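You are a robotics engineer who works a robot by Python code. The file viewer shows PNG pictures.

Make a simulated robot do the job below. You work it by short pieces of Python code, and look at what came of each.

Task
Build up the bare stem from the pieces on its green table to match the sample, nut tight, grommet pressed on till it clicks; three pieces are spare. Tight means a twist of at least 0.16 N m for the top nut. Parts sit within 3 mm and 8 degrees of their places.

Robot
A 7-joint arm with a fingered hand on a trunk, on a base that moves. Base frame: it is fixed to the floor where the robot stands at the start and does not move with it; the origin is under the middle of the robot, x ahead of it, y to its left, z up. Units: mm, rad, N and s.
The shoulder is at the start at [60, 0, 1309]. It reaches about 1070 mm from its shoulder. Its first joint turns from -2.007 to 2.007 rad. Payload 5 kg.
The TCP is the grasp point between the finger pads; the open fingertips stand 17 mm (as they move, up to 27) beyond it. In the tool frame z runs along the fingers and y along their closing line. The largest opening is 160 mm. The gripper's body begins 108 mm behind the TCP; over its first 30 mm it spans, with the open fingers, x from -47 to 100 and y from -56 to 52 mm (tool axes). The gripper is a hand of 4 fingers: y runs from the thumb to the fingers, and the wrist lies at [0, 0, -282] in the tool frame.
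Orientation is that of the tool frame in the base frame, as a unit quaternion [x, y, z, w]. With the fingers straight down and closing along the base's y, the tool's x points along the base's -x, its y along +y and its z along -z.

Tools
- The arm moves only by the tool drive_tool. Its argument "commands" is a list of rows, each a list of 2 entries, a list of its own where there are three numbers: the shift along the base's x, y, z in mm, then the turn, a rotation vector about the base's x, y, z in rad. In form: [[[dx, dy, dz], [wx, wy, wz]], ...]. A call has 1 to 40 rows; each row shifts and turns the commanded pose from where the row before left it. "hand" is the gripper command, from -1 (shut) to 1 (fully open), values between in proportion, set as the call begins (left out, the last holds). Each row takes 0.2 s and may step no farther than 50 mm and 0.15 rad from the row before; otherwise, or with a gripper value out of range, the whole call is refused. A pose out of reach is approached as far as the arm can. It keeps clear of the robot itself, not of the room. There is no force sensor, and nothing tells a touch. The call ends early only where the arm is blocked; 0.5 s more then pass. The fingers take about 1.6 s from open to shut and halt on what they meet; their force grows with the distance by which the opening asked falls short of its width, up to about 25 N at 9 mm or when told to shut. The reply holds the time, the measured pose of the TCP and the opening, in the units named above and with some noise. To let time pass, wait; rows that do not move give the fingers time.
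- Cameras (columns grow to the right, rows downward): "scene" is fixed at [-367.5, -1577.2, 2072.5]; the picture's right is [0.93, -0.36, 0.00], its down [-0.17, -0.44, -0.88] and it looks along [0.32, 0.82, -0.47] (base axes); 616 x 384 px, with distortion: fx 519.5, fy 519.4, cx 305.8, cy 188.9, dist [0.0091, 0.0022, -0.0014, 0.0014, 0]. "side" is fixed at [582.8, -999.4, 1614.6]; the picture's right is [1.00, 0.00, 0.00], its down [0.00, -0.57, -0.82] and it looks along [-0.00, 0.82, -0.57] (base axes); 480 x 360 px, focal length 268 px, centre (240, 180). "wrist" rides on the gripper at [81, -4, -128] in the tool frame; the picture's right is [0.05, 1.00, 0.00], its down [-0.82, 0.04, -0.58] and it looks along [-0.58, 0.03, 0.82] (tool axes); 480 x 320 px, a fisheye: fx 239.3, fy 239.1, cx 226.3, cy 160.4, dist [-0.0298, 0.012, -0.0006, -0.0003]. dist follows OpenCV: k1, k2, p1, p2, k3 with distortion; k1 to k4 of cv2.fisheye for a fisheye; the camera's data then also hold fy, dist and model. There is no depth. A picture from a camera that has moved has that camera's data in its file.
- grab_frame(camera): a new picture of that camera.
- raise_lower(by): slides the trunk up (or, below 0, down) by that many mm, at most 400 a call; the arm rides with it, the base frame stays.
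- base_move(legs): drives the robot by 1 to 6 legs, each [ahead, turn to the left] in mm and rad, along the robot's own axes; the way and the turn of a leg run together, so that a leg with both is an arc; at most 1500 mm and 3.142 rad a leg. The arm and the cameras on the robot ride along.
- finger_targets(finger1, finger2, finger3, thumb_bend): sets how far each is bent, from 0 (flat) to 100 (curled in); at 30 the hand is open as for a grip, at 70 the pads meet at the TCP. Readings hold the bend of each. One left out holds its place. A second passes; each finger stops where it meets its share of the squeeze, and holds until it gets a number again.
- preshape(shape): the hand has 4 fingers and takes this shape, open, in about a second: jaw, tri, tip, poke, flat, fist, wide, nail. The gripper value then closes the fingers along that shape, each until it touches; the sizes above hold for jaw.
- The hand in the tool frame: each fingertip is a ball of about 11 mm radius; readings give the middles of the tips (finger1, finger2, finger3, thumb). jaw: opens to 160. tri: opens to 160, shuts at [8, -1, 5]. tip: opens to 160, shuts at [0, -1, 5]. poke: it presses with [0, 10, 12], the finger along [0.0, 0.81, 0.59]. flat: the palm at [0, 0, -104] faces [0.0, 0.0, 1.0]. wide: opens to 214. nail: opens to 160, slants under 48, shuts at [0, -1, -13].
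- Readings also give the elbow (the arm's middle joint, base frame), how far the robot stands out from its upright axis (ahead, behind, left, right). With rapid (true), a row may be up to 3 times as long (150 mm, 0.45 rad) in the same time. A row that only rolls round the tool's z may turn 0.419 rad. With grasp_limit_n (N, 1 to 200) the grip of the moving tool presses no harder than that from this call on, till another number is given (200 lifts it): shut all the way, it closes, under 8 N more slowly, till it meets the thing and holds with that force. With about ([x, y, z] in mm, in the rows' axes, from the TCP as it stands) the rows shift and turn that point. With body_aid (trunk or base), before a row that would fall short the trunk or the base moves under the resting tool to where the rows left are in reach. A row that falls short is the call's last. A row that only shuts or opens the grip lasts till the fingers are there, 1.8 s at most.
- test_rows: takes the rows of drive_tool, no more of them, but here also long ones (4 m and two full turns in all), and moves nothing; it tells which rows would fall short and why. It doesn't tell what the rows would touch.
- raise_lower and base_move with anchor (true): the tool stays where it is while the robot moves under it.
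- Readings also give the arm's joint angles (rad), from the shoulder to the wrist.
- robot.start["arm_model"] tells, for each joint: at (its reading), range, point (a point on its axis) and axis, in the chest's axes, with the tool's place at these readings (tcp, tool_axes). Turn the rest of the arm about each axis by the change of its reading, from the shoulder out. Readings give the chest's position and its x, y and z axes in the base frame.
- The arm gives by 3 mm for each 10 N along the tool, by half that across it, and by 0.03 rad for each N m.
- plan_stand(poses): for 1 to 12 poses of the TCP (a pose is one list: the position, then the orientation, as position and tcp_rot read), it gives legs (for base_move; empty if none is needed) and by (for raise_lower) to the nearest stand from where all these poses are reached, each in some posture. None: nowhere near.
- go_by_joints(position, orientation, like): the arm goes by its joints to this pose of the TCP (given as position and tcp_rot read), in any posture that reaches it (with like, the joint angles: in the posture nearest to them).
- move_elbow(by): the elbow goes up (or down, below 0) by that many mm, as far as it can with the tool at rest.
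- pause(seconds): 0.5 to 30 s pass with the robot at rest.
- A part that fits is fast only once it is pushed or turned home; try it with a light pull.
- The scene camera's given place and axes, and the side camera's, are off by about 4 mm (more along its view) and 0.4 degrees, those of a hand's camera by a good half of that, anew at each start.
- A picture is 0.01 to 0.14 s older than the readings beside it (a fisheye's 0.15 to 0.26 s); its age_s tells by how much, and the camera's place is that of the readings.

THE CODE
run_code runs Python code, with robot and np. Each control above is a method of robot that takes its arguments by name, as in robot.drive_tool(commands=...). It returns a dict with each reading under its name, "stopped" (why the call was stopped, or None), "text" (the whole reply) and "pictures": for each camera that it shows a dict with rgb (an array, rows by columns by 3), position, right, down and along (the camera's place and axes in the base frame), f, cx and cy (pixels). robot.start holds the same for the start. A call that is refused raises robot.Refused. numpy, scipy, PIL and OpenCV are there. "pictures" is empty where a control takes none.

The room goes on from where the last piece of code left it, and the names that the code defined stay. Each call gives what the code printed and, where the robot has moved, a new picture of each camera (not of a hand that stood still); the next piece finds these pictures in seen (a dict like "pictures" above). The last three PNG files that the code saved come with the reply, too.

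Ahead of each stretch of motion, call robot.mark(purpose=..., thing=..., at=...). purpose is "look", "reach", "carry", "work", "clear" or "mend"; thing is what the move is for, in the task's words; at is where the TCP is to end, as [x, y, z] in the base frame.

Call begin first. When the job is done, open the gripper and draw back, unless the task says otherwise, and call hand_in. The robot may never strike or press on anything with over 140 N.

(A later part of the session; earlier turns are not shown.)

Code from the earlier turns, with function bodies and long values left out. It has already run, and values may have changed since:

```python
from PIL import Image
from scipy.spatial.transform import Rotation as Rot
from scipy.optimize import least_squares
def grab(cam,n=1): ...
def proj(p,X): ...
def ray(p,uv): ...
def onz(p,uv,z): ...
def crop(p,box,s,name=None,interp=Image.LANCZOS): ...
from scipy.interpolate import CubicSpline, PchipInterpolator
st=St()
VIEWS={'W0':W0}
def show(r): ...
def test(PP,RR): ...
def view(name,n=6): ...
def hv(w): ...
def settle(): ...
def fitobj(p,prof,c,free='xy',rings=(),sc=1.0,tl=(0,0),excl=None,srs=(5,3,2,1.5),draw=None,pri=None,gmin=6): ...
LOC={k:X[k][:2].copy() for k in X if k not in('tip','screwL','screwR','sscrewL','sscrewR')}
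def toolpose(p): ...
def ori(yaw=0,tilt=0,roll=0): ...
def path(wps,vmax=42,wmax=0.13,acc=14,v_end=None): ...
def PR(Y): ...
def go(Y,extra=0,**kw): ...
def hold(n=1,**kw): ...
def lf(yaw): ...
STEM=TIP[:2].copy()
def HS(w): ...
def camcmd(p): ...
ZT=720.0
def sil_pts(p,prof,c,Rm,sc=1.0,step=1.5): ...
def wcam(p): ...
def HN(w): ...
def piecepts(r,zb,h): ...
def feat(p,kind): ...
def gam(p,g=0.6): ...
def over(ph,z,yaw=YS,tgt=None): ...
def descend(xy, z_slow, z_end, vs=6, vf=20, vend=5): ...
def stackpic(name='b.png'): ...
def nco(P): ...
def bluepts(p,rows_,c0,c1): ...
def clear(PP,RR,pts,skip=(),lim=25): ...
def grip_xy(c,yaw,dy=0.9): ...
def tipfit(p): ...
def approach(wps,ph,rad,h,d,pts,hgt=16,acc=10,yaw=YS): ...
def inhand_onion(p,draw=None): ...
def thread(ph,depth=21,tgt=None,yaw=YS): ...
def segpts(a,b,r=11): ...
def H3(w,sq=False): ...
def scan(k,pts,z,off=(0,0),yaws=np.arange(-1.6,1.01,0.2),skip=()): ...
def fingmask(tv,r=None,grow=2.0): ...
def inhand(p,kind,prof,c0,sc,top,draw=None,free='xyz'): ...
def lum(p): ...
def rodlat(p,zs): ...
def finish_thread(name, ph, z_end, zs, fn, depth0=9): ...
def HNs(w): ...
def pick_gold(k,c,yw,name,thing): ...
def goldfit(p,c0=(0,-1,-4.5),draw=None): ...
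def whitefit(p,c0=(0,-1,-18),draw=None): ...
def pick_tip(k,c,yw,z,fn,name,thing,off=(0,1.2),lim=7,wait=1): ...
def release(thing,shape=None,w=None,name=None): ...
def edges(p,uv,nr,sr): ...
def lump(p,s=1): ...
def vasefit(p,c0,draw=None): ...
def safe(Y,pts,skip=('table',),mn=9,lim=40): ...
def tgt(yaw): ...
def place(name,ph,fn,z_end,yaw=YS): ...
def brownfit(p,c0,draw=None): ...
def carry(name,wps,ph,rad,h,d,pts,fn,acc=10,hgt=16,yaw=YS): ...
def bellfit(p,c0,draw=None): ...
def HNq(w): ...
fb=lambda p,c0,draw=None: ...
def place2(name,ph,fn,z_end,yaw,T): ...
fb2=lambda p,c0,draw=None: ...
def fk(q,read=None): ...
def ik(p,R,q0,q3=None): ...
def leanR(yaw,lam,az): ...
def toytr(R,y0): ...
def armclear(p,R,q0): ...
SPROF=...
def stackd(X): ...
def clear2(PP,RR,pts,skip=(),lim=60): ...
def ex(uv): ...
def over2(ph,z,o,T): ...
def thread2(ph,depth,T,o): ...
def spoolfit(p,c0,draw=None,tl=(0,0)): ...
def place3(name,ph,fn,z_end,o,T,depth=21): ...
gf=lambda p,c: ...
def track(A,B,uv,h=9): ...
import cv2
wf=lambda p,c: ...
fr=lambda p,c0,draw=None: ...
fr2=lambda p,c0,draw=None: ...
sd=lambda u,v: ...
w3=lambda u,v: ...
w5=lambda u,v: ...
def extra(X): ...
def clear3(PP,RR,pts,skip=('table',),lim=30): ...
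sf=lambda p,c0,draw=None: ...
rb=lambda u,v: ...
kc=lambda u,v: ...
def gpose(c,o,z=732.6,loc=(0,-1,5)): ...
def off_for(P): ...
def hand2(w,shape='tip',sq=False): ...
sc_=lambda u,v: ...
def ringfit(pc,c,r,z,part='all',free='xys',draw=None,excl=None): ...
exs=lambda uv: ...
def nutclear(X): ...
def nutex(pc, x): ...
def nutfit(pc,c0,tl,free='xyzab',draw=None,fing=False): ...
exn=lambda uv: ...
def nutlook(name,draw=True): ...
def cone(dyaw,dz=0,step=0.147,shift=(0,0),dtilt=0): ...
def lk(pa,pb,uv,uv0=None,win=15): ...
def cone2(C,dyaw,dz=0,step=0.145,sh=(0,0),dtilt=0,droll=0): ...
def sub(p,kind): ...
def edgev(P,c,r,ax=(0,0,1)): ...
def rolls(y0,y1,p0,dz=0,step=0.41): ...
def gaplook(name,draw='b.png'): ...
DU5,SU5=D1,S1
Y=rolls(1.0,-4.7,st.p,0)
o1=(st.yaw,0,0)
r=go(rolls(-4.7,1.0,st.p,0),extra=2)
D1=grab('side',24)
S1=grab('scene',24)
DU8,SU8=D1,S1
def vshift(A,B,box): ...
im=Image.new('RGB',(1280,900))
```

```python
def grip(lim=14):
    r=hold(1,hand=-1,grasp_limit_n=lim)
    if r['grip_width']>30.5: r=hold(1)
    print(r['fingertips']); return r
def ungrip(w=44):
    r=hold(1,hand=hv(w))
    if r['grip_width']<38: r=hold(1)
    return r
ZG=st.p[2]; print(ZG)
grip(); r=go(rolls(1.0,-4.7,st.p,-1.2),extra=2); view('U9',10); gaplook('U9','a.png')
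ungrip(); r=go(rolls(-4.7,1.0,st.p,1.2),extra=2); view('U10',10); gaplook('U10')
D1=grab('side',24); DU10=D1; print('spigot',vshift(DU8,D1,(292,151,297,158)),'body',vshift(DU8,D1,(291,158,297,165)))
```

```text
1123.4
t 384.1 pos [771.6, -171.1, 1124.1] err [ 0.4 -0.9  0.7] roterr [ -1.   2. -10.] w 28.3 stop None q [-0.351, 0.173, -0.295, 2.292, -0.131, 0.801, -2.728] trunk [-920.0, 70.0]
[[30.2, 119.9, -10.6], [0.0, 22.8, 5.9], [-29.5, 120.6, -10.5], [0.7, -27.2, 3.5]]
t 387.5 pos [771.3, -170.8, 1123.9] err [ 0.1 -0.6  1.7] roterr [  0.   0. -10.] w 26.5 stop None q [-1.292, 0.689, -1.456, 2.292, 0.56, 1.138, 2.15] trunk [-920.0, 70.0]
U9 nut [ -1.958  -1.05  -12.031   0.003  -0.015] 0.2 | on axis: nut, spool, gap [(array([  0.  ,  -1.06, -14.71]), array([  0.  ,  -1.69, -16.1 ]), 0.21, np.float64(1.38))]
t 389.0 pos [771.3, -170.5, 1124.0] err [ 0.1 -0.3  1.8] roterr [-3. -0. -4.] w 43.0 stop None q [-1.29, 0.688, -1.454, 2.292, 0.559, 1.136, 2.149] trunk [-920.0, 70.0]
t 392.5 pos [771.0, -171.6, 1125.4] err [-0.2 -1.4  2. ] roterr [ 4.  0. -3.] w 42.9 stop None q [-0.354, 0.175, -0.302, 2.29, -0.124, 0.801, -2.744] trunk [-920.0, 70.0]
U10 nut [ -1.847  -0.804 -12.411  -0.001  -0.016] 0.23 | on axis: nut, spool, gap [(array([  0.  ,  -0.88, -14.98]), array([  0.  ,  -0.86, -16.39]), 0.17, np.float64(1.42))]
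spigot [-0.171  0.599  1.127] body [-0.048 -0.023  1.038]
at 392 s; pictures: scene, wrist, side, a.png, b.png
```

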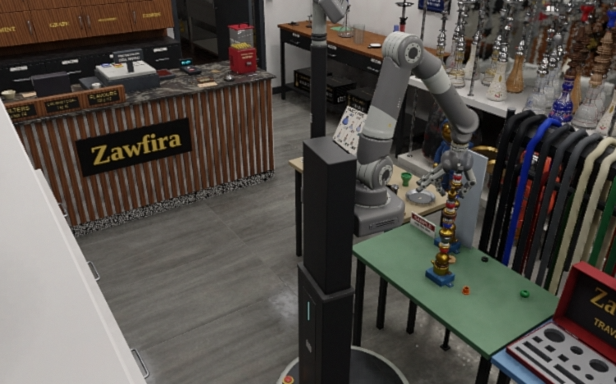

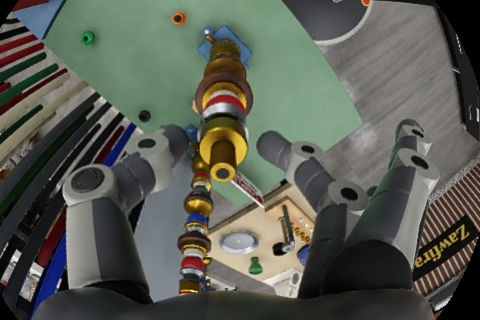

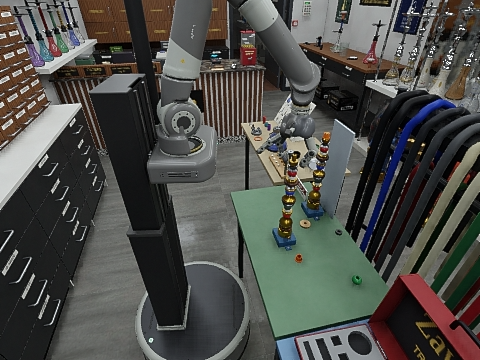

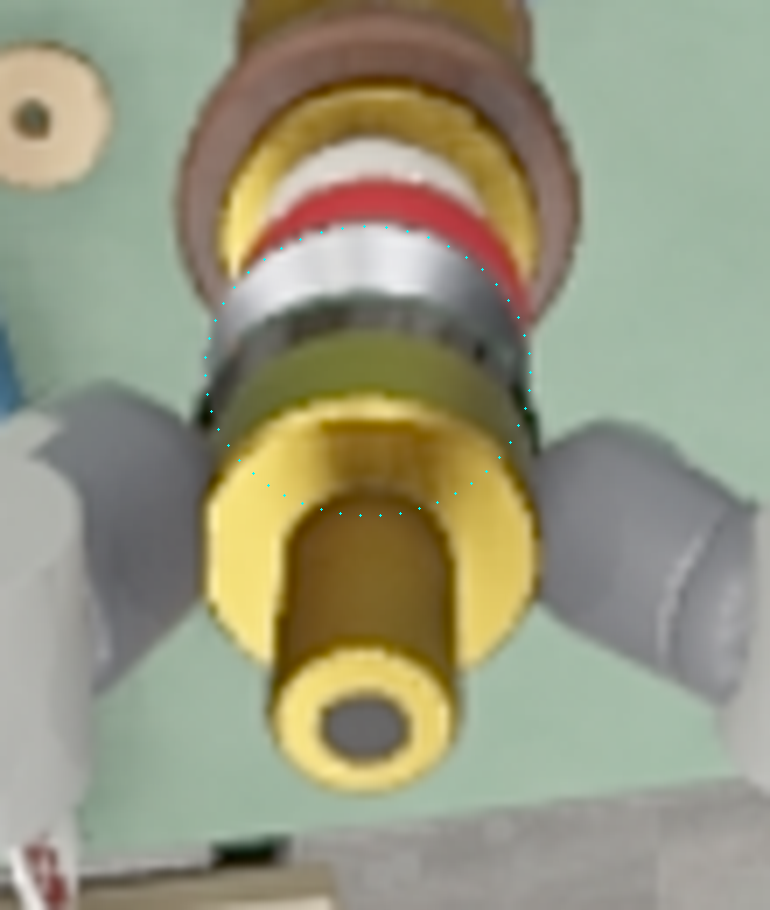

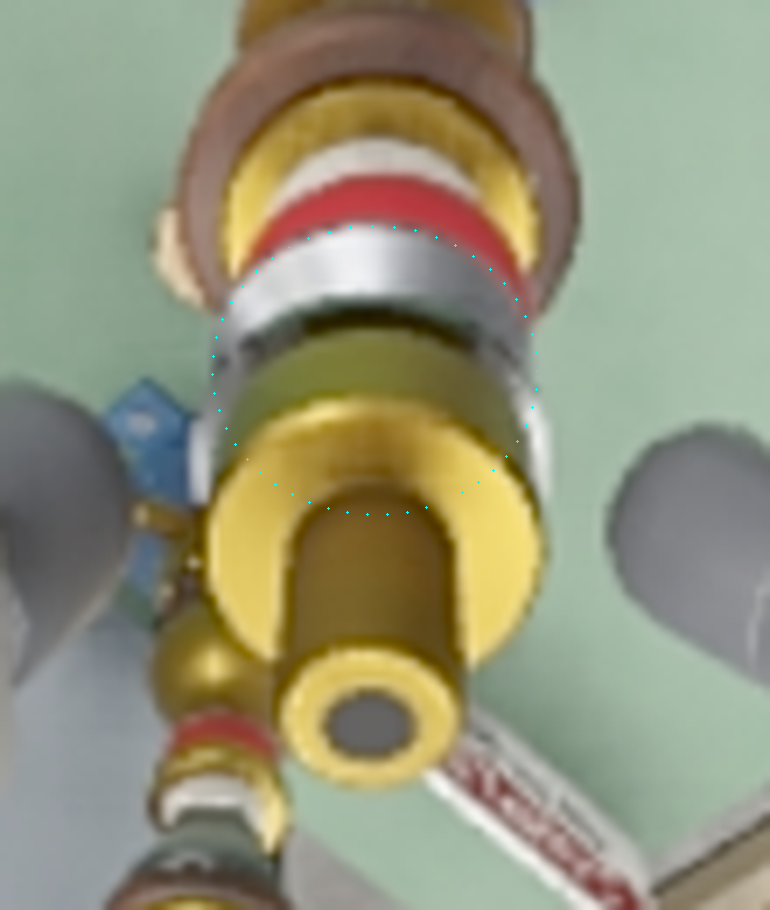

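```python
phN=np.array([-1.9,-0.9,-12.5])
grip(); r=go(rolls(1.0,-4.7,st.p,-1.1),extra=3); print(r['fingertips']); view('U11',10); gaplook('U11','a.png')
def yawerr(a,b):
    # rotation about z between two wrist pictures of the same commanded heading, from far features
    pa,pb=VIEWS[a],VIEWS[b]; ca,cb=wcam(pa),wcam(pb)
    g=cv2.cvtColor(pa['rgb'],cv2.COLOR_RGB2GRAY); m=np.zeros_like(g); m[8:95,20:175]=255; m[8:90,280:460]=255; m[200:285,175:290]=255
    uv=cv2.goodFeaturesToTrack(g,120,0.02,6,mask=m).reshape(-1,2); da=ray(ca,uv); X=np.array(ca['position'])+da*900
    o=lk(pa,pb,uv,proj(cb,X),11); db=ray(cb,o)
    s=least_squares(lambda x:(Rot.from_rotvec(x).apply(db)-da).ravel()*240,np.zeros(3),loss='cauchy',f_scale=0.3,x_scale=0.001); return (s.x*1000).round(1),round(float(np.median(abs(s.fun))),2)
for k in('U7','U9','U4'): print(k,yawerr(k,'U11'))
```

```text
t 394.0 pos [771.5, -169.8, 1124.0] err [0.3 0.4 0.6] roterr [  4.   2. -10.] w 28.5 stop None q [-0.356, 0.175, -0.304, 2.29, -0.122, 0.799, -2.74] trunk [-920.0, 70.0]
[[29.7, 113.0, -4.6], [-0.3, 22.6, 6.1], [-30.5, 109.4, -2.2], [-0.1, -26.5, 3.8]]
t 397.6 pos [771.1, -170.2, 1122.8] err [-0.1  0.   0.5] roterr [ -7.   4. -10.] w 27.7 stop None q [-1.283, 0.668, -1.438, 2.288, 0.541, 1.121, 2.178] trunk [-920.0, 70.0]
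[[29.4, 93.7, 5.0], [-0.3, 22.6, 6.1], [-29.8, 95.9, 4.1], [-0.1, -26.5, 3.8]]
U11 nut [ -1.476  -1.188 -12.906  -0.004  -0.011] 0.2 | on axis: nut, spool, gap [(array([  0.  ,  -1.17, -14.91]), array([  0.  ,  -1.92, -14.73]), 0.1, np.float64(-0.19))]
U7 (array([-3.4, -0.5, -7.5]), 0.19)
U9 (array([0.4, 3.2, 0.2]), 0.07)
U4 (array([ -2.2,   8.1, -13.2]), 0.19)
at 398 s; pictures: scene, wrist, side, a.png
```

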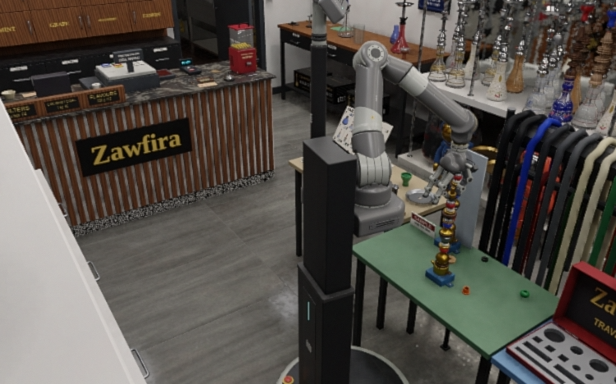

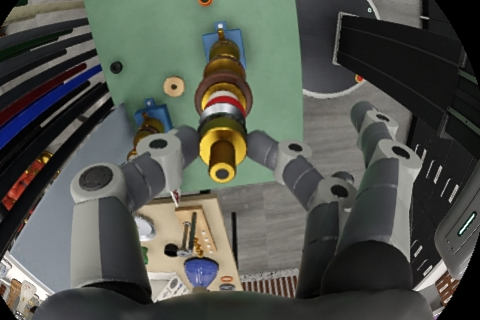

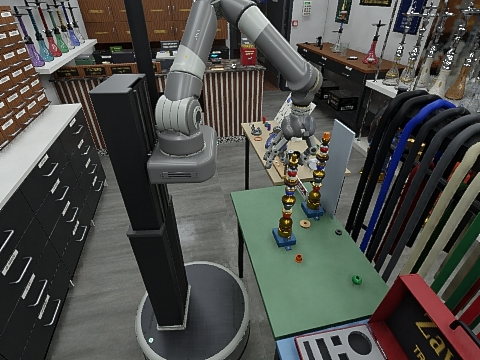

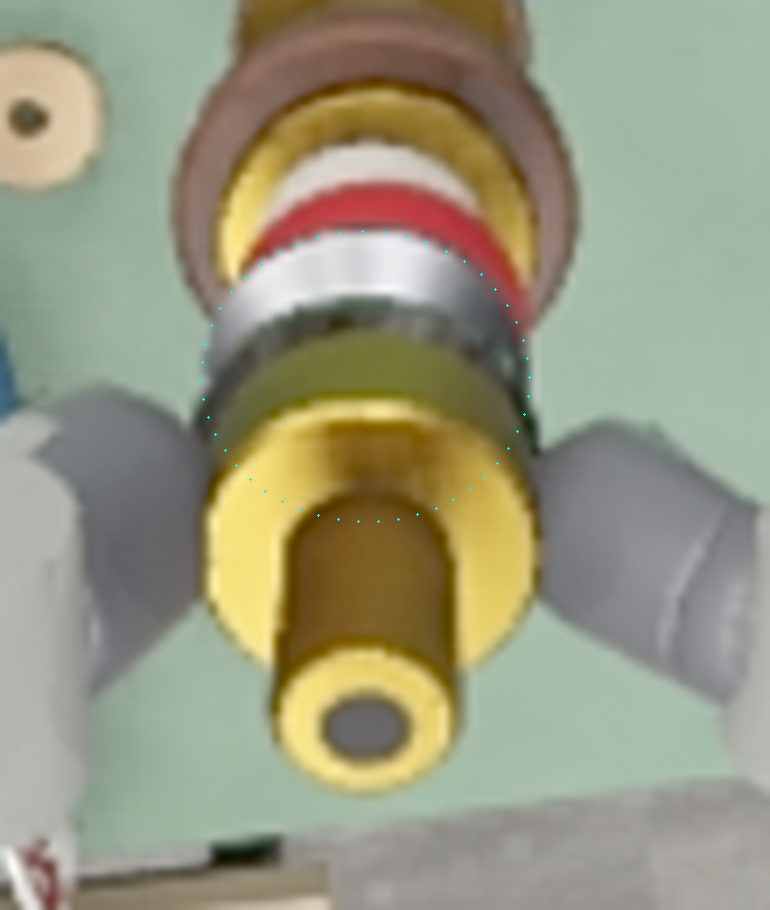

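```python
ungrip(); r=go(rolls(-4.7,-1.0,st.p,1.4),extra=0)
grip(16); r=go(rolls(-1.0,-4.7,st.p,-0.5),extra=3); print(r['fingertips']); view('U12',10); gaplook('U12','a.png')
for k in('U9','U11'): print(k,yawerr(k,'U12'))
```

```text
t 399.1 pos [771.1, -170.0, 1122.7] err [-0.1  0.2  0.4] roterr [-3.  3. -7.] w 43.2 stop None q [-1.283, 0.667, -1.438, 2.288, 0.541, 1.119, 2.176] trunk [-920.0, 70.0]
t 401.6 pos [771.5, -169.6, 1123.4] err [ 0.3  0.6 -0.3] roterr [ 3. -4. -1.] w 43.3 stop None q [-0.661, 0.199, -0.627, 2.293, -0.024, 0.803, -0.834] trunk [-920.0, 70.0]
t 403.1 pos [771.6, -169.4, 1122.6] err [ 0.4  0.8 -1.1] roterr [ 3. -4. -8.] w 28.3 stop None q [-0.66, 0.201, -0.628, 2.293, -0.021, 0.801, -0.831] trunk [-920.0, 70.0]
[[30.4, 110.9, -4.6], [-0.6, 23.3, 5.9], [-29.8, 114.2, -6.1], [-0.2, -26.1, 3.1]]
t 405.9 pos [770.8, -170.4, 1124.2] err [-0.4 -0.2  1. ] roterr [-0.  6. -4.] w 28.1 stop None q [-1.281, 0.654, -1.435, 2.286, 0.531, 1.117, 2.183] trunk [-920.0, 70.0]
[[30.3, 98.4, 3.0], [-0.6, 23.3, 5.9], [-30.3, 93.4, 4.7], [-0.2, -26.1, 3.1]]
U12 nut [ -3.03   -1.425 -14.203  -0.005  -0.012] 0.23 | on axis: nut, spool, gap [(array([  0.  ,  -1.43, -18.06]), array([  0.  ,  -2.23, -20.16]), 0.15, np.float64(2.11))]
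U9 (array([6. , 5. , 3.8]), 0.07)
U11 (array([5.7, 1.6, 3.6]), 0.09)
at 406 s; pictures: scene, wrist, side, a.png
```

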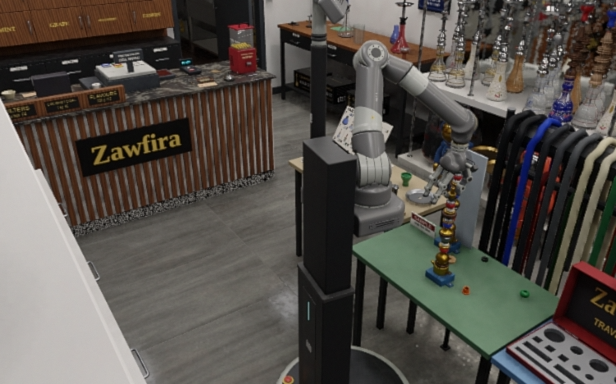

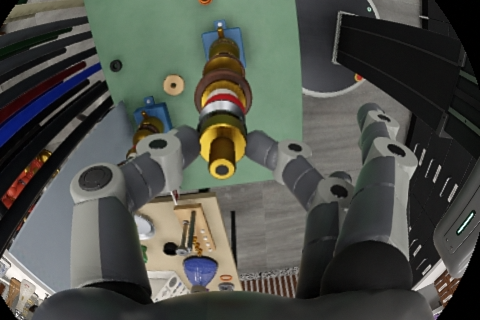

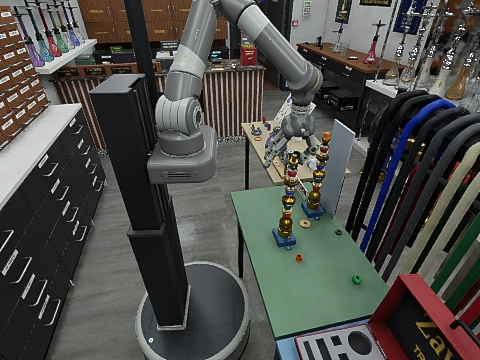

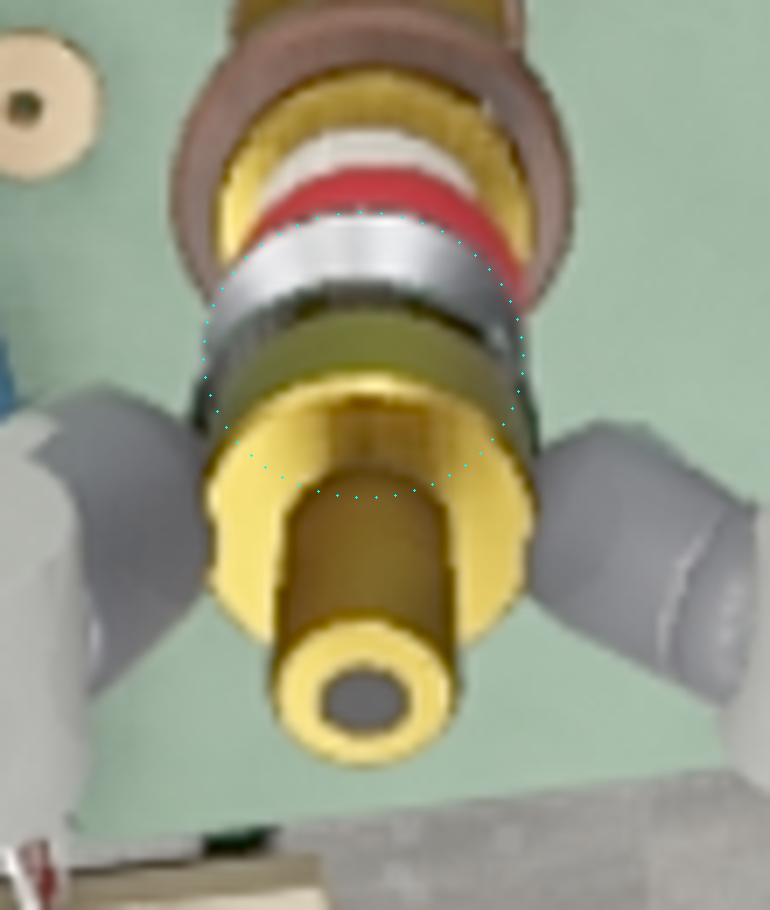

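```python
r=hold(1,hand=-1,grasp_limit_n=25); print(r['fingertips'],r['bend'])
r=go(rolls(-4.7,-5.2,st.p,0,step=0.1),extra=1); print(r['fingertips']); view('U13',10)
r=settle(); show(r); view('U14',10); gaplook('U14','a.png')
print('relax',yawerr('U13','U14'))
```

```text
t 406.6 pos [770.9, -170.4, 1124.2] err [-0.3 -0.2  1. ] roterr [ 1.  7. -4.] w 28.0 stop None q [-1.279, 0.654, -1.433, 2.286, 0.531, 1.117, 2.183] trunk [-920.0, 70.0]
[[29.8, 97.2, 2.9], [-0.6, 23.3, 5.9], [-29.7, 95.5, 3.5], [-0.2, -26.1, 3.1]] [24.0, 64.0, 27.0, 63.0]
t 408.0 pos [770.1, -173.1, 1124.0] err [-1.1 -2.9  0.8] roterr [-1.  6.  3.] w 27.1 stop None q [-1.302, 0.803, -1.518, 2.29, 0.611, 1.255, 2.52] trunk [-920.0, 70.0]
[[30.1, 96.8, 4.3], [-0.2, 21.7, 6.2], [-29.7, 95.5, 3.5], [-0.2, -26.1, 3.1]]
t 408.5 pos [770.1, -173.3, 1124.1] err [-1.1 -3.1  0.9] roterr [-2.  8.  3.] w 27.1 stop None q [-1.302, 0.803, -1.517, 2.29, 0.609, 1.255, 2.52] trunk [-920.0, 70.0]
U14 nut [  0.563  -1.204 -13.895  -0.002  -0.015] 0.26 | on axis: nut, spool, gap [(array([  0.  ,  -1.19, -13.07]), array([  0.  ,  -0.85, -25.36]), 0.33, np.float64(12.29))]
relax (array([  0.1,   4.8, -41. ]), 0.54)
at 408 s; pictures: scene, wrist, side, a.png
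```

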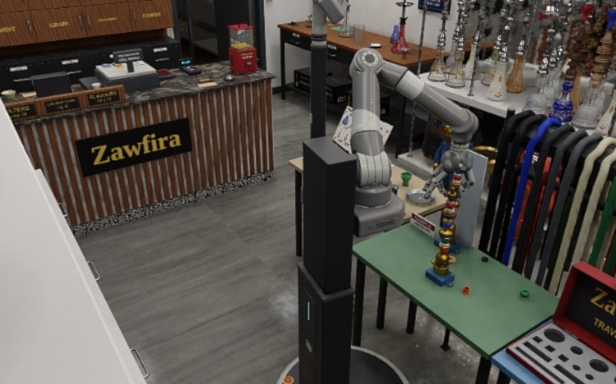

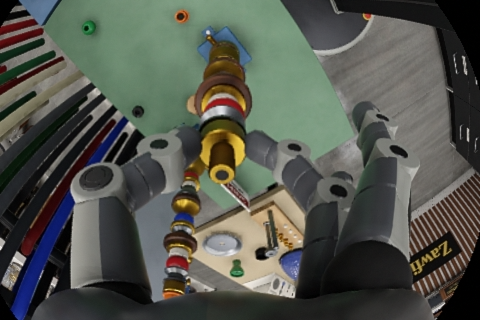

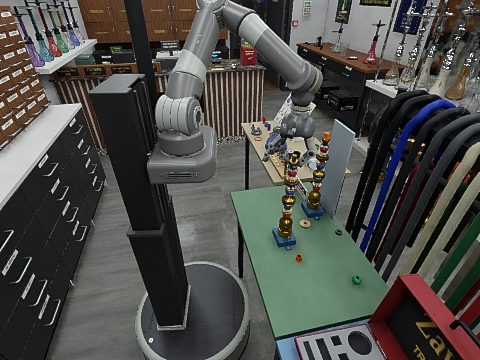

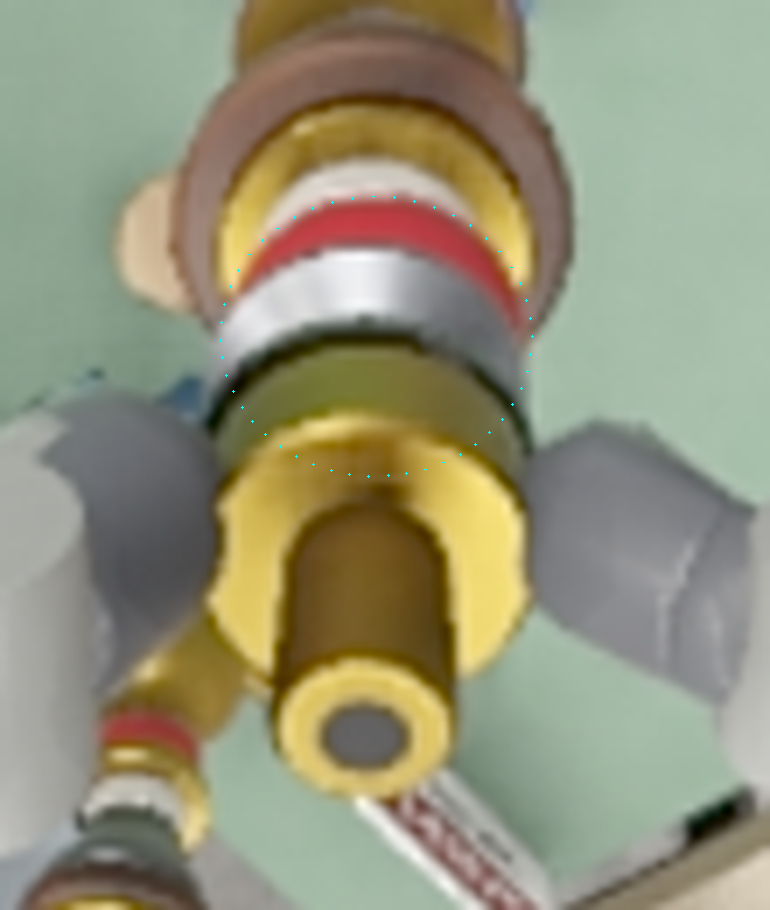

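```python
robot.mark(purpose="clear",thing="top nut",at=st.p.round().tolist())
r=ungrip(46); r=settle(); show(r); view('U15',10); print('spring-back (mrad)',yawerr('U14','U15'))
phN=np.array([-1.9,-1.0,-13.5]); gaplook('U15','a.png')
D1=grab('side',24); DU15=D1
for u in (293,294,295): print(u,[(v,int(D1['rgbf'][v,u].mean())) for v in list(range(152,158))+list(range(160,169))])
im=Image.new('RGB',(1280,900)); im.paste(crop(gam(DU10,0.8),(278,138,310,183),20,interp=Image.BICUBIC),(0,0)); im.paste(crop(gam(D1,0.8),(278,138,310,183),20,interp=Image.BICUBIC),(640,0)); im.save('c.png')
LOC.pop('nut',None); SPROF[-1:]=[(1106,1123,16),(1123,1147,7)]
for nm in ('L1','L2b'):
    pc=wcam(VIEWS[nm]); print(nm,fitobj(pc,None,np.r_[815,-285,ZT],'xys',[(14.5,2,'near')],srs=(4,3,2)))
c=LOC['grommet']
for yaw in np.arange(-5.4,-1.5,0.2):
    g=np.r_[c+1.2*lf(yaw)[:2],738.5]; d=clear3([g,g+[0,0,60],g+[0,0,150],g+[0,0,230]],[ori(yaw)]*4,hand2(40,'tip',True),skip=('table','grommet'),lim=60); m=min(d,key=d.get); print(round(yaw,1),d[m],m,end=' | ')
```

```text
t 409.9 pos [771.4, -170.4, 1123.7] err [ 0.2 -0.2  0.5] roterr [-0.  4. -4.] w 46.7 stop None q [-1.304, 0.805, -1.517, 2.288, 0.614, 1.257, 2.525] trunk [-920.0, 70.0]
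t 410.4 pos [771.3, -170.5, 1123.8] err [ 0.1 -0.3  0.6] roterr [-0.  4. -4.] w 46.7 stop None q [-1.304, 0.805, -1.517, 2.288, 0.614, 1.257, 2.525] trunk [-920.0, 70.0]
spring-back (mrad) (array([ 3. , -2.5, -3.5]), 0.16)
U15 nut [ -2.269  -1.343 -13.369  -0.006  -0.015] 0.28 | on axis: nut, spool, gap [(array([  0.  ,  -1.49, -16.45]), array([  0.  ,  -1.58, -16.11]), 0.24, np.float64(-0.34))]
293 [(152, 78), (153, 36), (154, 142), (155, 208), (156, 45), (157, 27), (160, 27), (161, 12), (162, 39), (163, 94), (164, 26), (165, 27), (166, 34), (167, 111), (168, 23)]
294 [(152, 0), (153, 14), (154, 125), (155, 161), (156, 68), (157, 28), (160, 21), (161, 25), (162, 92), (163, 116), (164, 28), (165, 30), (166, 101), (167, 150), (168, 26)]
295 [(152, 0), (153, 11), (154, 108), (155, 198), (156, 85), (157, 27), (160, 34), (161, 130), (162, 86), (163, 109), (164, 25), (165, 19), (166, 77), (167, 77), (168, 20)]
L1 (array([ 817.597, -284.536,  720.   ,    0.   ,    0.   ,    1.052]), 0.11, 16)
L2b (array([ 817.501, -284.388,  720.   ,    0.   ,    0.   ,    1.064]), 0.07, 16)
-5.4 0 hub | -5.2 0 hub | -5.0 2 hub | -4.8 20 hub | -4.6 27 stack | -4.4 27 stack | -4.2 28 stack | -4.0 28 stack | -3.8 28 stack | -3.6 28 stack | -3.4 21 hub | -3.2 12 hub | -3.0 5 hub | -2.8 0 hub | -2.6 0 hub | -2.4 0 hub | -2.2 8 hub | -2.0 16 hub | -1.8 21 stack | -1.6 2 stack |
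at 410 s; pictures: scene, wrist, side, a.png, c.png
```

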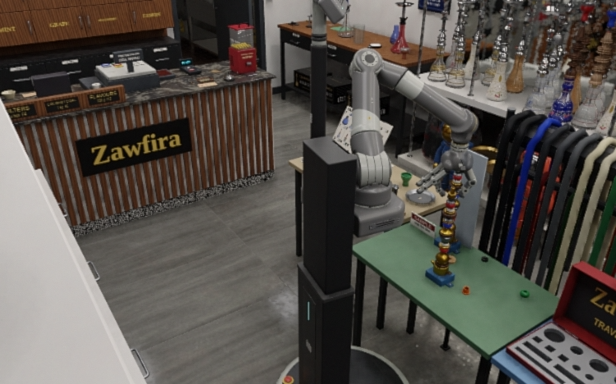

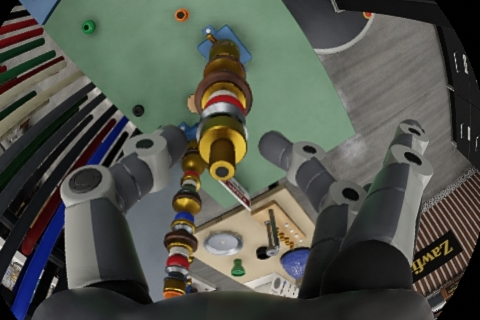

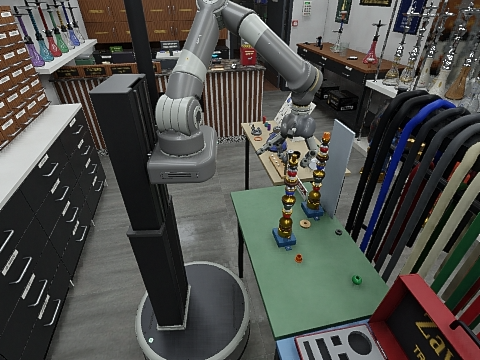

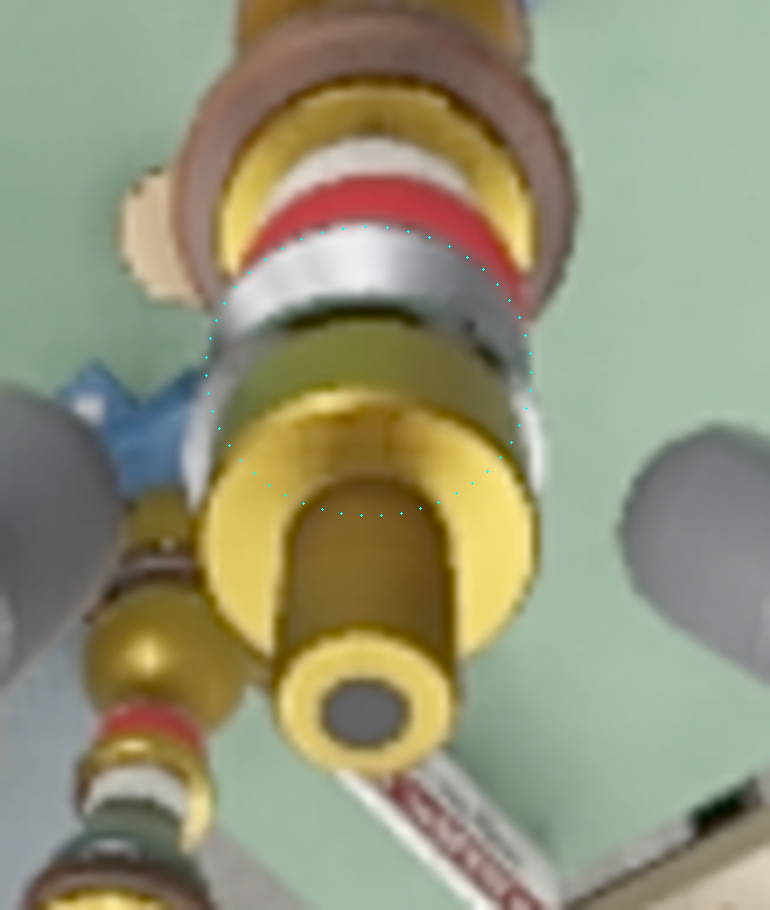

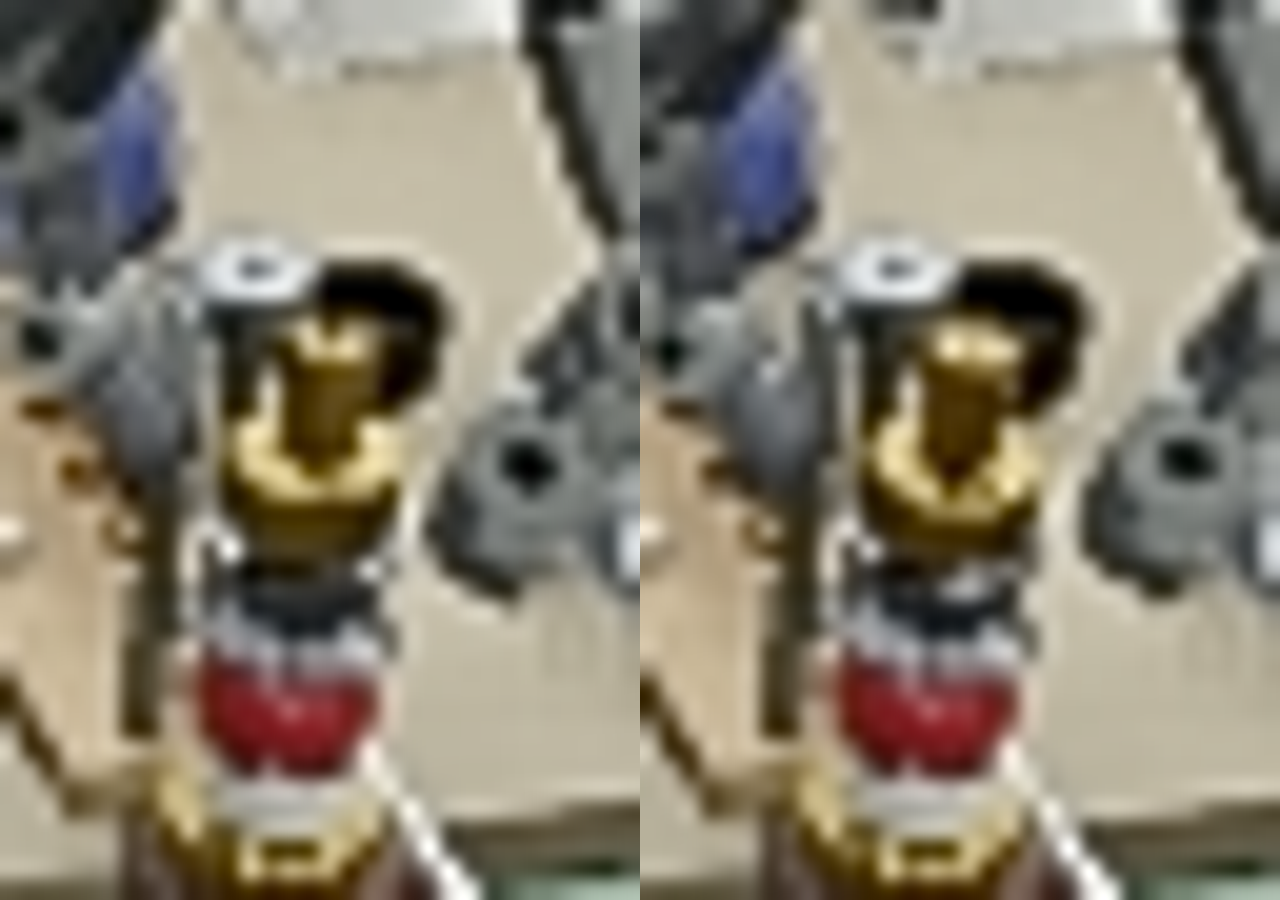

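```python
def sixdof(a,b,FE):
    pa,pb=VIEWS[a],VIEWS[b]; ca,cb=wcam(pa),wcam(pb)
    uv=np.array([v[0] for v in FE],float); X=np.array([onz(ca,np.array(v[0],float),v[1])[0] for v in FE]); o=lk(pa,pb,uv,proj(cb,X),11)
    def f(x):
        q=dict(cb); Rr=Rot.from_rotvec(x[3:]); tc=pb['cmd'][0]; q['position']=tc+x[:3]+Rr.apply(np.array(cb['position'])-tc)
        for k in('right','down','along'): q[k]=Rr.apply(cb[k])
        return (proj(q,X)-o).ravel()
    s=least_squares(f,np.zeros(6),loss='cauchy',f_scale=0.12,x_scale=[1,1,1,.003,.003,.003]); J=s.jac; cov=np.linalg.inv(J.T@J)*0.1**2
    print(a,'->',b,'shift',s.x[:3],'turn mrad',s.x[3:]*1000,'+-',np.sqrt(np.diag(cov))[5]*1000,'res',np.abs(s.fun).reshape(-1,2).max(1).round(2))
FE=[((182,15),735),((88,27),735),((138,111),726),((207,32),726),((355,135),720),((222,242),730),((237,266),745),((283,238),755),((293,262),800),((244,203),790),((365,17),200),((183,219),985),((177,264),1070),((224,170),1146),((203,252),725),((268,222),750),((60,95),500),((432,250),500),((452,62),500)]
sixdof('U14','U15',FE)
for k in ('U12','U13','U14','U15'): print(k,(Rot.from_quat(VIEWS[k]['read']['tcp_rot'])*VIEWS[k]['cmd'][1].inv()).as_rotvec()*1000,(toolpose(VIEWS[k])[1]*VIEWS[k]['cmd'][1].inv()).as_rotvec()*1000)
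```

```text
U14 -> U15 shift [ 1.284  2.547 -0.431] turn mrad [ 1.243 -1.855 -4.371] +- 0.25323389160336457 res [ 0.15  0.05  0.04  0.05 18.    0.07  0.02  0.08  0.61  0.24  0.11  0.31  0.26  0.01  0.28  0.14  0.17  0.03  2.53]
U12 [-0.035  5.658 -3.902] [ 0.6    6.381 -5.593]
U13 [-1.379  6.172  3.485] [-3.215  7.828  2.401]
U14 [-2.41   7.886  3.485] [-2.894  8.217  2.6  ]
U15 [-0.348  4.458 -3.718] [-1.601  2.558 -0.494]
at 410 s; pictures: none, as the robot has not moved
```

```python
LOC['grommet']=np.array([817.5,-284.5]); c=LOC['grommet']
def armstack(p_,R,q0):
    q=ik(p_,R,q0); P=fk(q)[0]; X=np.vstack([P[5]+(P[4]-P[5])*t for t in np.linspace(0,1,20)]); return round(stackd(X).min()-48),q
for yaw in (-4.0,-1.85):
    for q3_ in (0,-0.2,-0.4,-0.6,-0.8,-1.0):
        a,q=armstack(np.r_[c,738.5],ori(yaw),np.array([0,1.25,q3_,1.8,1.0,0.3,-1.86-0.17-yaw-1])); print(yaw,q3_,a,q)
print(robot.test_rows(commands=[[[45,-114,0],[0,0,2.0]],[[0,0,-385],[0,0,1.35]]])['text'])
pc=wcam(VIEWS['L1'])
gr=lambda u,v:(225+u/10-0.5,15+v/10-0.5)
for z in (742,743,744,745,746): 
    c1=onz(pc,np.array(gr(408,360)),z)[0]; print(z,fitobj(pc,None,np.r_[c1[:2],ZT],'xys',[(11.8,z-720,'all')],srs=(2,1.5))[0][[0,1,5]]*[1,1,11.8],fitobj(pc,None,np.r_[c1[:2],ZT],'xys',[(8.2,z-720,'all')],srs=(2,1.5))[0][[0,1,5]]*[1,1,8.2])
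```

```text
-4.0 0 46 [ 0.206  1.204 -0.     1.898 -0.006  0.045  2.249]
-4.0 -0.2 38 [ 0.008  1.223 -0.2    1.898  1.374  0.22   0.913]
-4.0 -0.4 16 [-0.189  1.281 -0.4    1.898  1.494  0.443  0.819]
-4.0 -0.6 -13 [-0.385  1.386 -0.6    1.898  1.547  0.693  0.796]
-4.0 -0.8 -41 [-0.581  1.55  -0.8    1.898  1.587  0.983  0.794]
-4.0 -1.0 -48 [-0.774  1.794 -1.     1.898  1.629  1.332  0.809]
-1.85 0 46 [ 0.206  1.204 -0.     1.898 -0.006  0.045  0.099]
-1.85 -0.2 38 [ 0.008  1.223 -0.2    1.898  1.375  0.22  -1.238]
-1.85 -0.4 16 [-0.189  1.281 -0.4    1.898  1.494  0.443 -1.331]
-1.85 -0.6 -13 [-0.385  1.386 -0.6    1.898  1.547  0.693 -1.354]
-1.85 -0.8 -41 [-0.581  1.551 -0.8    1.898  1.587  0.983 -1.356]
-1.85 -1.0 -48 [-0.774  1.794 -1.     1.898  1.629  1.332 -1.341]
every row is in reach
fingertips at the last pose, as now bent (base frame): [[945.0, -291.0, 755.0], [849.0, -295.0, 733.0], [927.0, -349.0, 754.0], [782.0, -275.0, 735.0]]
742 [ 817.564 -284.497   11.323] [ 817.357 -284.403    8.486]
743 [ 817.346 -284.437   11.243] [ 817.129 -284.337    8.431]
744 [ 817.129 -284.364   11.162] [ 816.923 -284.269    8.372]
745 [ 816.909 -284.301   11.087] [ 816.706 -284.2      8.316]
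746 [ 816.699 -284.229   11.015] [ 816.498 -284.138    8.261]
at 410 s; pictures: scene, wrist, side
```

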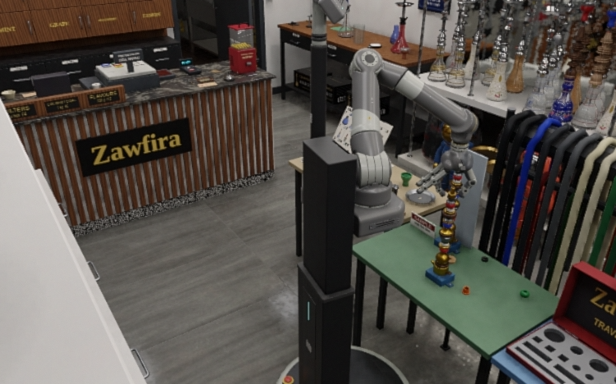

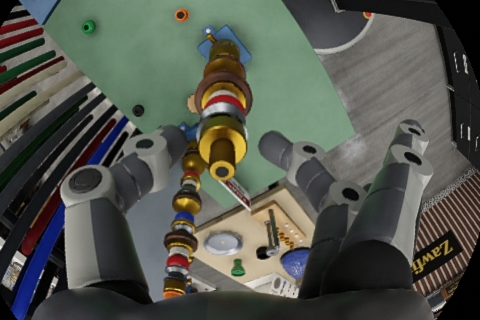

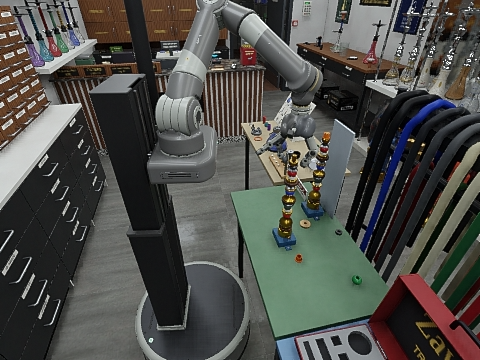

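```python
for yaw in np.arange(-2.0,-0.1,0.1):
    g=np.r_[c+1.2*lf(yaw)[:2],738.5]; d=clear3([g+[0,0,z] for z in range(0,300,30)],[ori(yaw)]*10,hand2(40,'tip',True),skip=('table','grommet'),lim=60); d0=clear3([g,g+[0,0,40]],[ori(yaw)]*2,hand2(40,'tip',True),skip=('table','grommet'),lim=60); m=min(d,key=d.get); m0=min(d0,key=d0.get); print(round(yaw,1),d[m],m,d0[m0],m0,end=' | ')
print()
L=[(round(float(np.arctan2(*(p_[:2]-[392,-214])[::-1])),2),round(float(toytr(R,-1)[0]),2),p_.round().tolist(),r_['joint angles'][2]) for p_,R,r_ in st.log[-170:] if p_[2]<790 and 'joint angles' in r_]
seenk=set()
for l in L:
    if (l[0],l[1]) not in seenk: seenk.add((l[0],l[1])); print(l)
```

```text
-2.0 15 hub 15 hub | -1.9 20 hub 20 hub | -1.8 22 stack 23 stack | -1.7 12 stack 13 stack | -1.6 2 stack 3 stack | -1.5 0 stack 0 stack | -1.4 0 stack 0 stack | -1.3 0 stack 0 stack | -1.2 0 stack 0 stack | -1.1 0 stack 0 stack | -1.0 0 stack 0 stack | -0.9 0 stack 0 stack | -0.8 5 stack 6 stack | -0.7 14 stack 15 stack | -0.6 21 hub 21 hub | -0.5 12 hub 12 hub | -0.4 3 hub 3 hub | -0.3 0 hub 0 hub | -0.2 0 hub 0 hub | 
(0.56, 0.15, [816.0, 55.0, 787.0], -0.127)
(0.55, 0.15, [830.0, 57.0, 739.0], -0.093)
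(0.63, 0.15, [831.0, 106.0, 767.0], -0.152)
(0.62, 0.55, [841.0, 107.0, 739.0], -0.086)
(0.6, 0.55, [844.0, 98.0, 736.0], -0.077)
(0.6, 0.42, [849.0, 96.0, 742.0], 0.023)
(-0.6, -1.2, [772.0, -474.0, 772.0], -0.183)
(-0.6, -1.22, [773.0, -474.0, 720.0], -0.138)
(-0.02, -1.0, [1025.0, -229.0, 742.0], -0.412)
(-0.05, -1.0, [1031.0, -243.0, 778.0], -0.415)
(-0.04, -1.0, [1031.0, -243.0, 739.0], -0.4)
(0.67, -0.3, [629.0, -27.0, 778.0], 0.161)
(0.66, -0.3, [634.0, -27.0, 778.0], 0.162)
(-0.1, -0.68, [896.0, -264.0, 752.0], -0.216)
(-0.23, -0.9, [905.0, -335.0, 772.0], -0.276)
(-0.04, 0.2, [687.0, -225.0, 753.0], 0.098)
(0.61, 0.45, [707.0, 5.0, 775.0], 0.019)
(0.6, 0.45, [707.0, 3.0, 738.0], 0.028)
(-0.49, -0.1, [727.0, -394.0, 757.0], 0.044)
(0.75, 0.15, [756.0, 123.0, 778.0], -0.054)
(-0.31, -1.15, [823.0, -350.0, 760.0], -0.126)
(0.04, -0.9, [873.0, -194.0, 776.0], -0.202)
(-0.39, -1.45, [916.0, -432.0, 775.0], -0.37)
(-0.35, -2.2, [687.0, -323.0, 760.0], -0.353)
(-0.5, -1.7, [916.0, -500.0, 760.0], -0.346)
(-0.5, -1.35, [916.0, -500.0, 758.0], -0.293)
(0.34, -0.4, [651.0, -123.0, 778.0], 0.089)
(0.33, -0.4, [651.0, -124.0, 738.0], 0.086)
(0.75, -3.05, [819.0, 184.0, 778.0], -0.531)
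(0.56, 0.0, [964.0, 146.0, 737.0], -0.168)
at 410 s; pictures: none, as the robot has not moved
```

```python
yw=-0.62; g=np.r_[c+1.2*lf(yw)[:2],778]; out=np.r_[(c-STEM)/np.linalg.norm(c-STEM),0]
W=[st.p,st.p+[0,0,30],st.p+[0,0,52]+10*out,np.r_[g[:2],1172]+6*out,np.r_[g[:2],1120]+16*out,np.r_[g[:2],900]+12*out,g]
tk=[0,2,3.5,9.5,12,17,22]
f=PchipInterpolator(tk,np.array(W)); n=22; yaws=np.interp(np.arange(n+1),[0,1,11,12,n],[-5.2,-4.98,-0.88,yw,yw])
Y=np.array([np.r_[f(i),yaws[i],0,0] for i in range(n+1)]); PP,RR=PR(Y)
print(np.linalg.norm(np.diff(Y[:,:3],axis=0),axis=1).round(0))
dd=[clear3([p_],[R],hand2(44),skip=('table','grommet'),lim=30) for p_,R in zip(PP,RR)]; print([min(d.values()) for d in dd])
print([armstack(p_,R,np.array([0,1.2,-0.3,1.9,1,0.3,-1.5]))[0] for p_,R in list(zip(PP,RR))[15:]])
```

```text
[15. 15. 19. 11. 19. 24. 26. 23. 17.  9. 21. 28. 35. 47. 51. 48. 39. 30. 28. 25. 22. 17.]
[6, 10, 15, 22, 22, 17, 19, 39, 67, 94, 112, 105, 73, 63, 50, 42, 32, 30, 30, 28, 26, 24, 24]
[129, 99, 83, 72, 62, 53, 44, 37]
at 410 s; pictures: none, as the robot has not moved
```

```python
W=[st.p,st.p+[0,0,30],st.p+[0,0,52]+10*out,np.r_[g[:2],1172]+4*out,np.r_[g[:2],1118]+16*out,np.r_[g[:2],900]+12*out,g,g]
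tk=[0,2,3.5,9,11.5,16.7,22,23]
f=PchipInterpolator(tk,np.array(W)); n=22
Y=np.array([np.r_[f(i),yaws[i],0,0] for i in range(n+1)]); PP,RR=PR(Y); stp=np.linalg.norm(np.diff(Y[:,:3],axis=0),axis=1); print(stp.round(0))
dd=[min(clear3([p_],[R],hand2(44),skip=('table','grommet'),lim=30).values()) for p_,R in zip(PP,RR)]; print(dd)
if stp.max()<49.5 and min(dd[2:])>=14 and test(PP,RR):
    robot.mark(purpose="reach",thing="grommet",at=[round(g[0]),round(g[1]),738])
    try:
        r=go(Y[:17],hand=hv(42)); q=np.array(r['joint angles']); a=armstack(np.r_[c,738.5],ori(yw),q)[0]; print('forearm',a)
        if a>=22:
            r=go(path([(g,yw,0,0)],acc=16,v_end=9),extra=2); p=view('V1',10); crop(gam(p),(185,70,265,150),10,'a.png')
    except robot.Refused as e: print('refused',e)
```

```text
[15. 15. 19. 12. 20. 26. 27. 23. 14. 15. 27. 30. 40. 47. 48. 43. 33. 31. 31. 26. 18.  7.]
[6, 10, 15, 22, 22, 17, 22, 44, 72, 96, 111, 99, 68, 58, 44, 41, 31, 30, 32, 26, 24, 23, 24]
22 rows: every row is in reach
refused row 1 steps farther than a row can; nothing moved
at 410 s; pictures: scene, wrist, side
```

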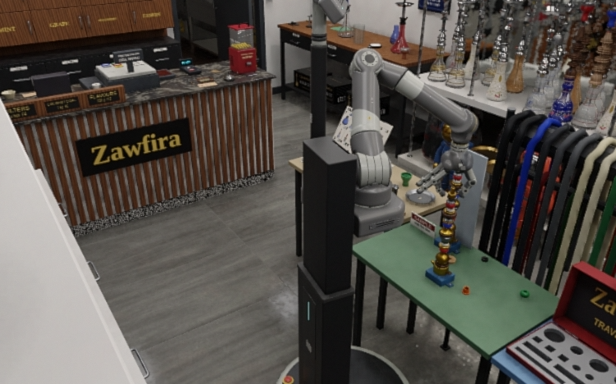

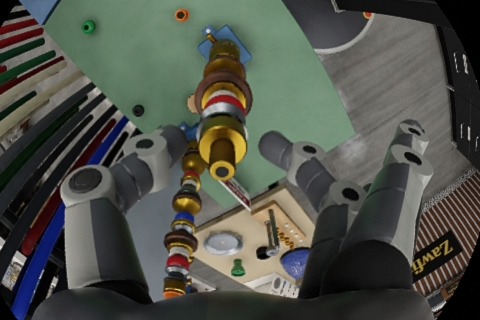

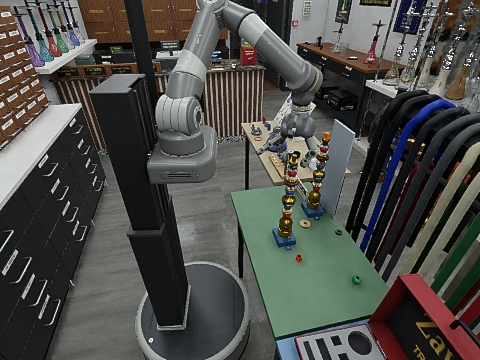

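```python
r=go(Y[:18],hand=hv(42),rapid=True); q=np.array(r['joint angles']); a=armstack(np.r_[c,738.5],ori(yw),q)[0]; print('forearm',a)
if a>=22 and not r['stopped']:
    r=go(path([(g,yw,0,0)],acc=16,v_end=9),extra=2); p=view('V1',10); crop(gam(p),(185,70,265,150),10,'a.png')
```

```text
t 414.5 pos [822.3, -294.5, 891.5] err [-0.2 -0.2  0.6] roterr [ 4.  7. -6.] w 41.0 stop None q [0.044, 0.829, -0.202, 2.091, 0.497, 0.325, -1.726] trunk [-920.0, 70.0]
forearm 38
t 416.4 pos [818.0, -283.9, 779.1] err [-0.2 -0.4  1.1] roterr [ 5.  3. -8.] w 41.0 stop None q [0.157, 1.103, -0.052, 1.967, 0.559, 0.105, -1.689] trunk [-920.0, 70.0]
at 416 s; pictures: scene, wrist, side, a.png
```

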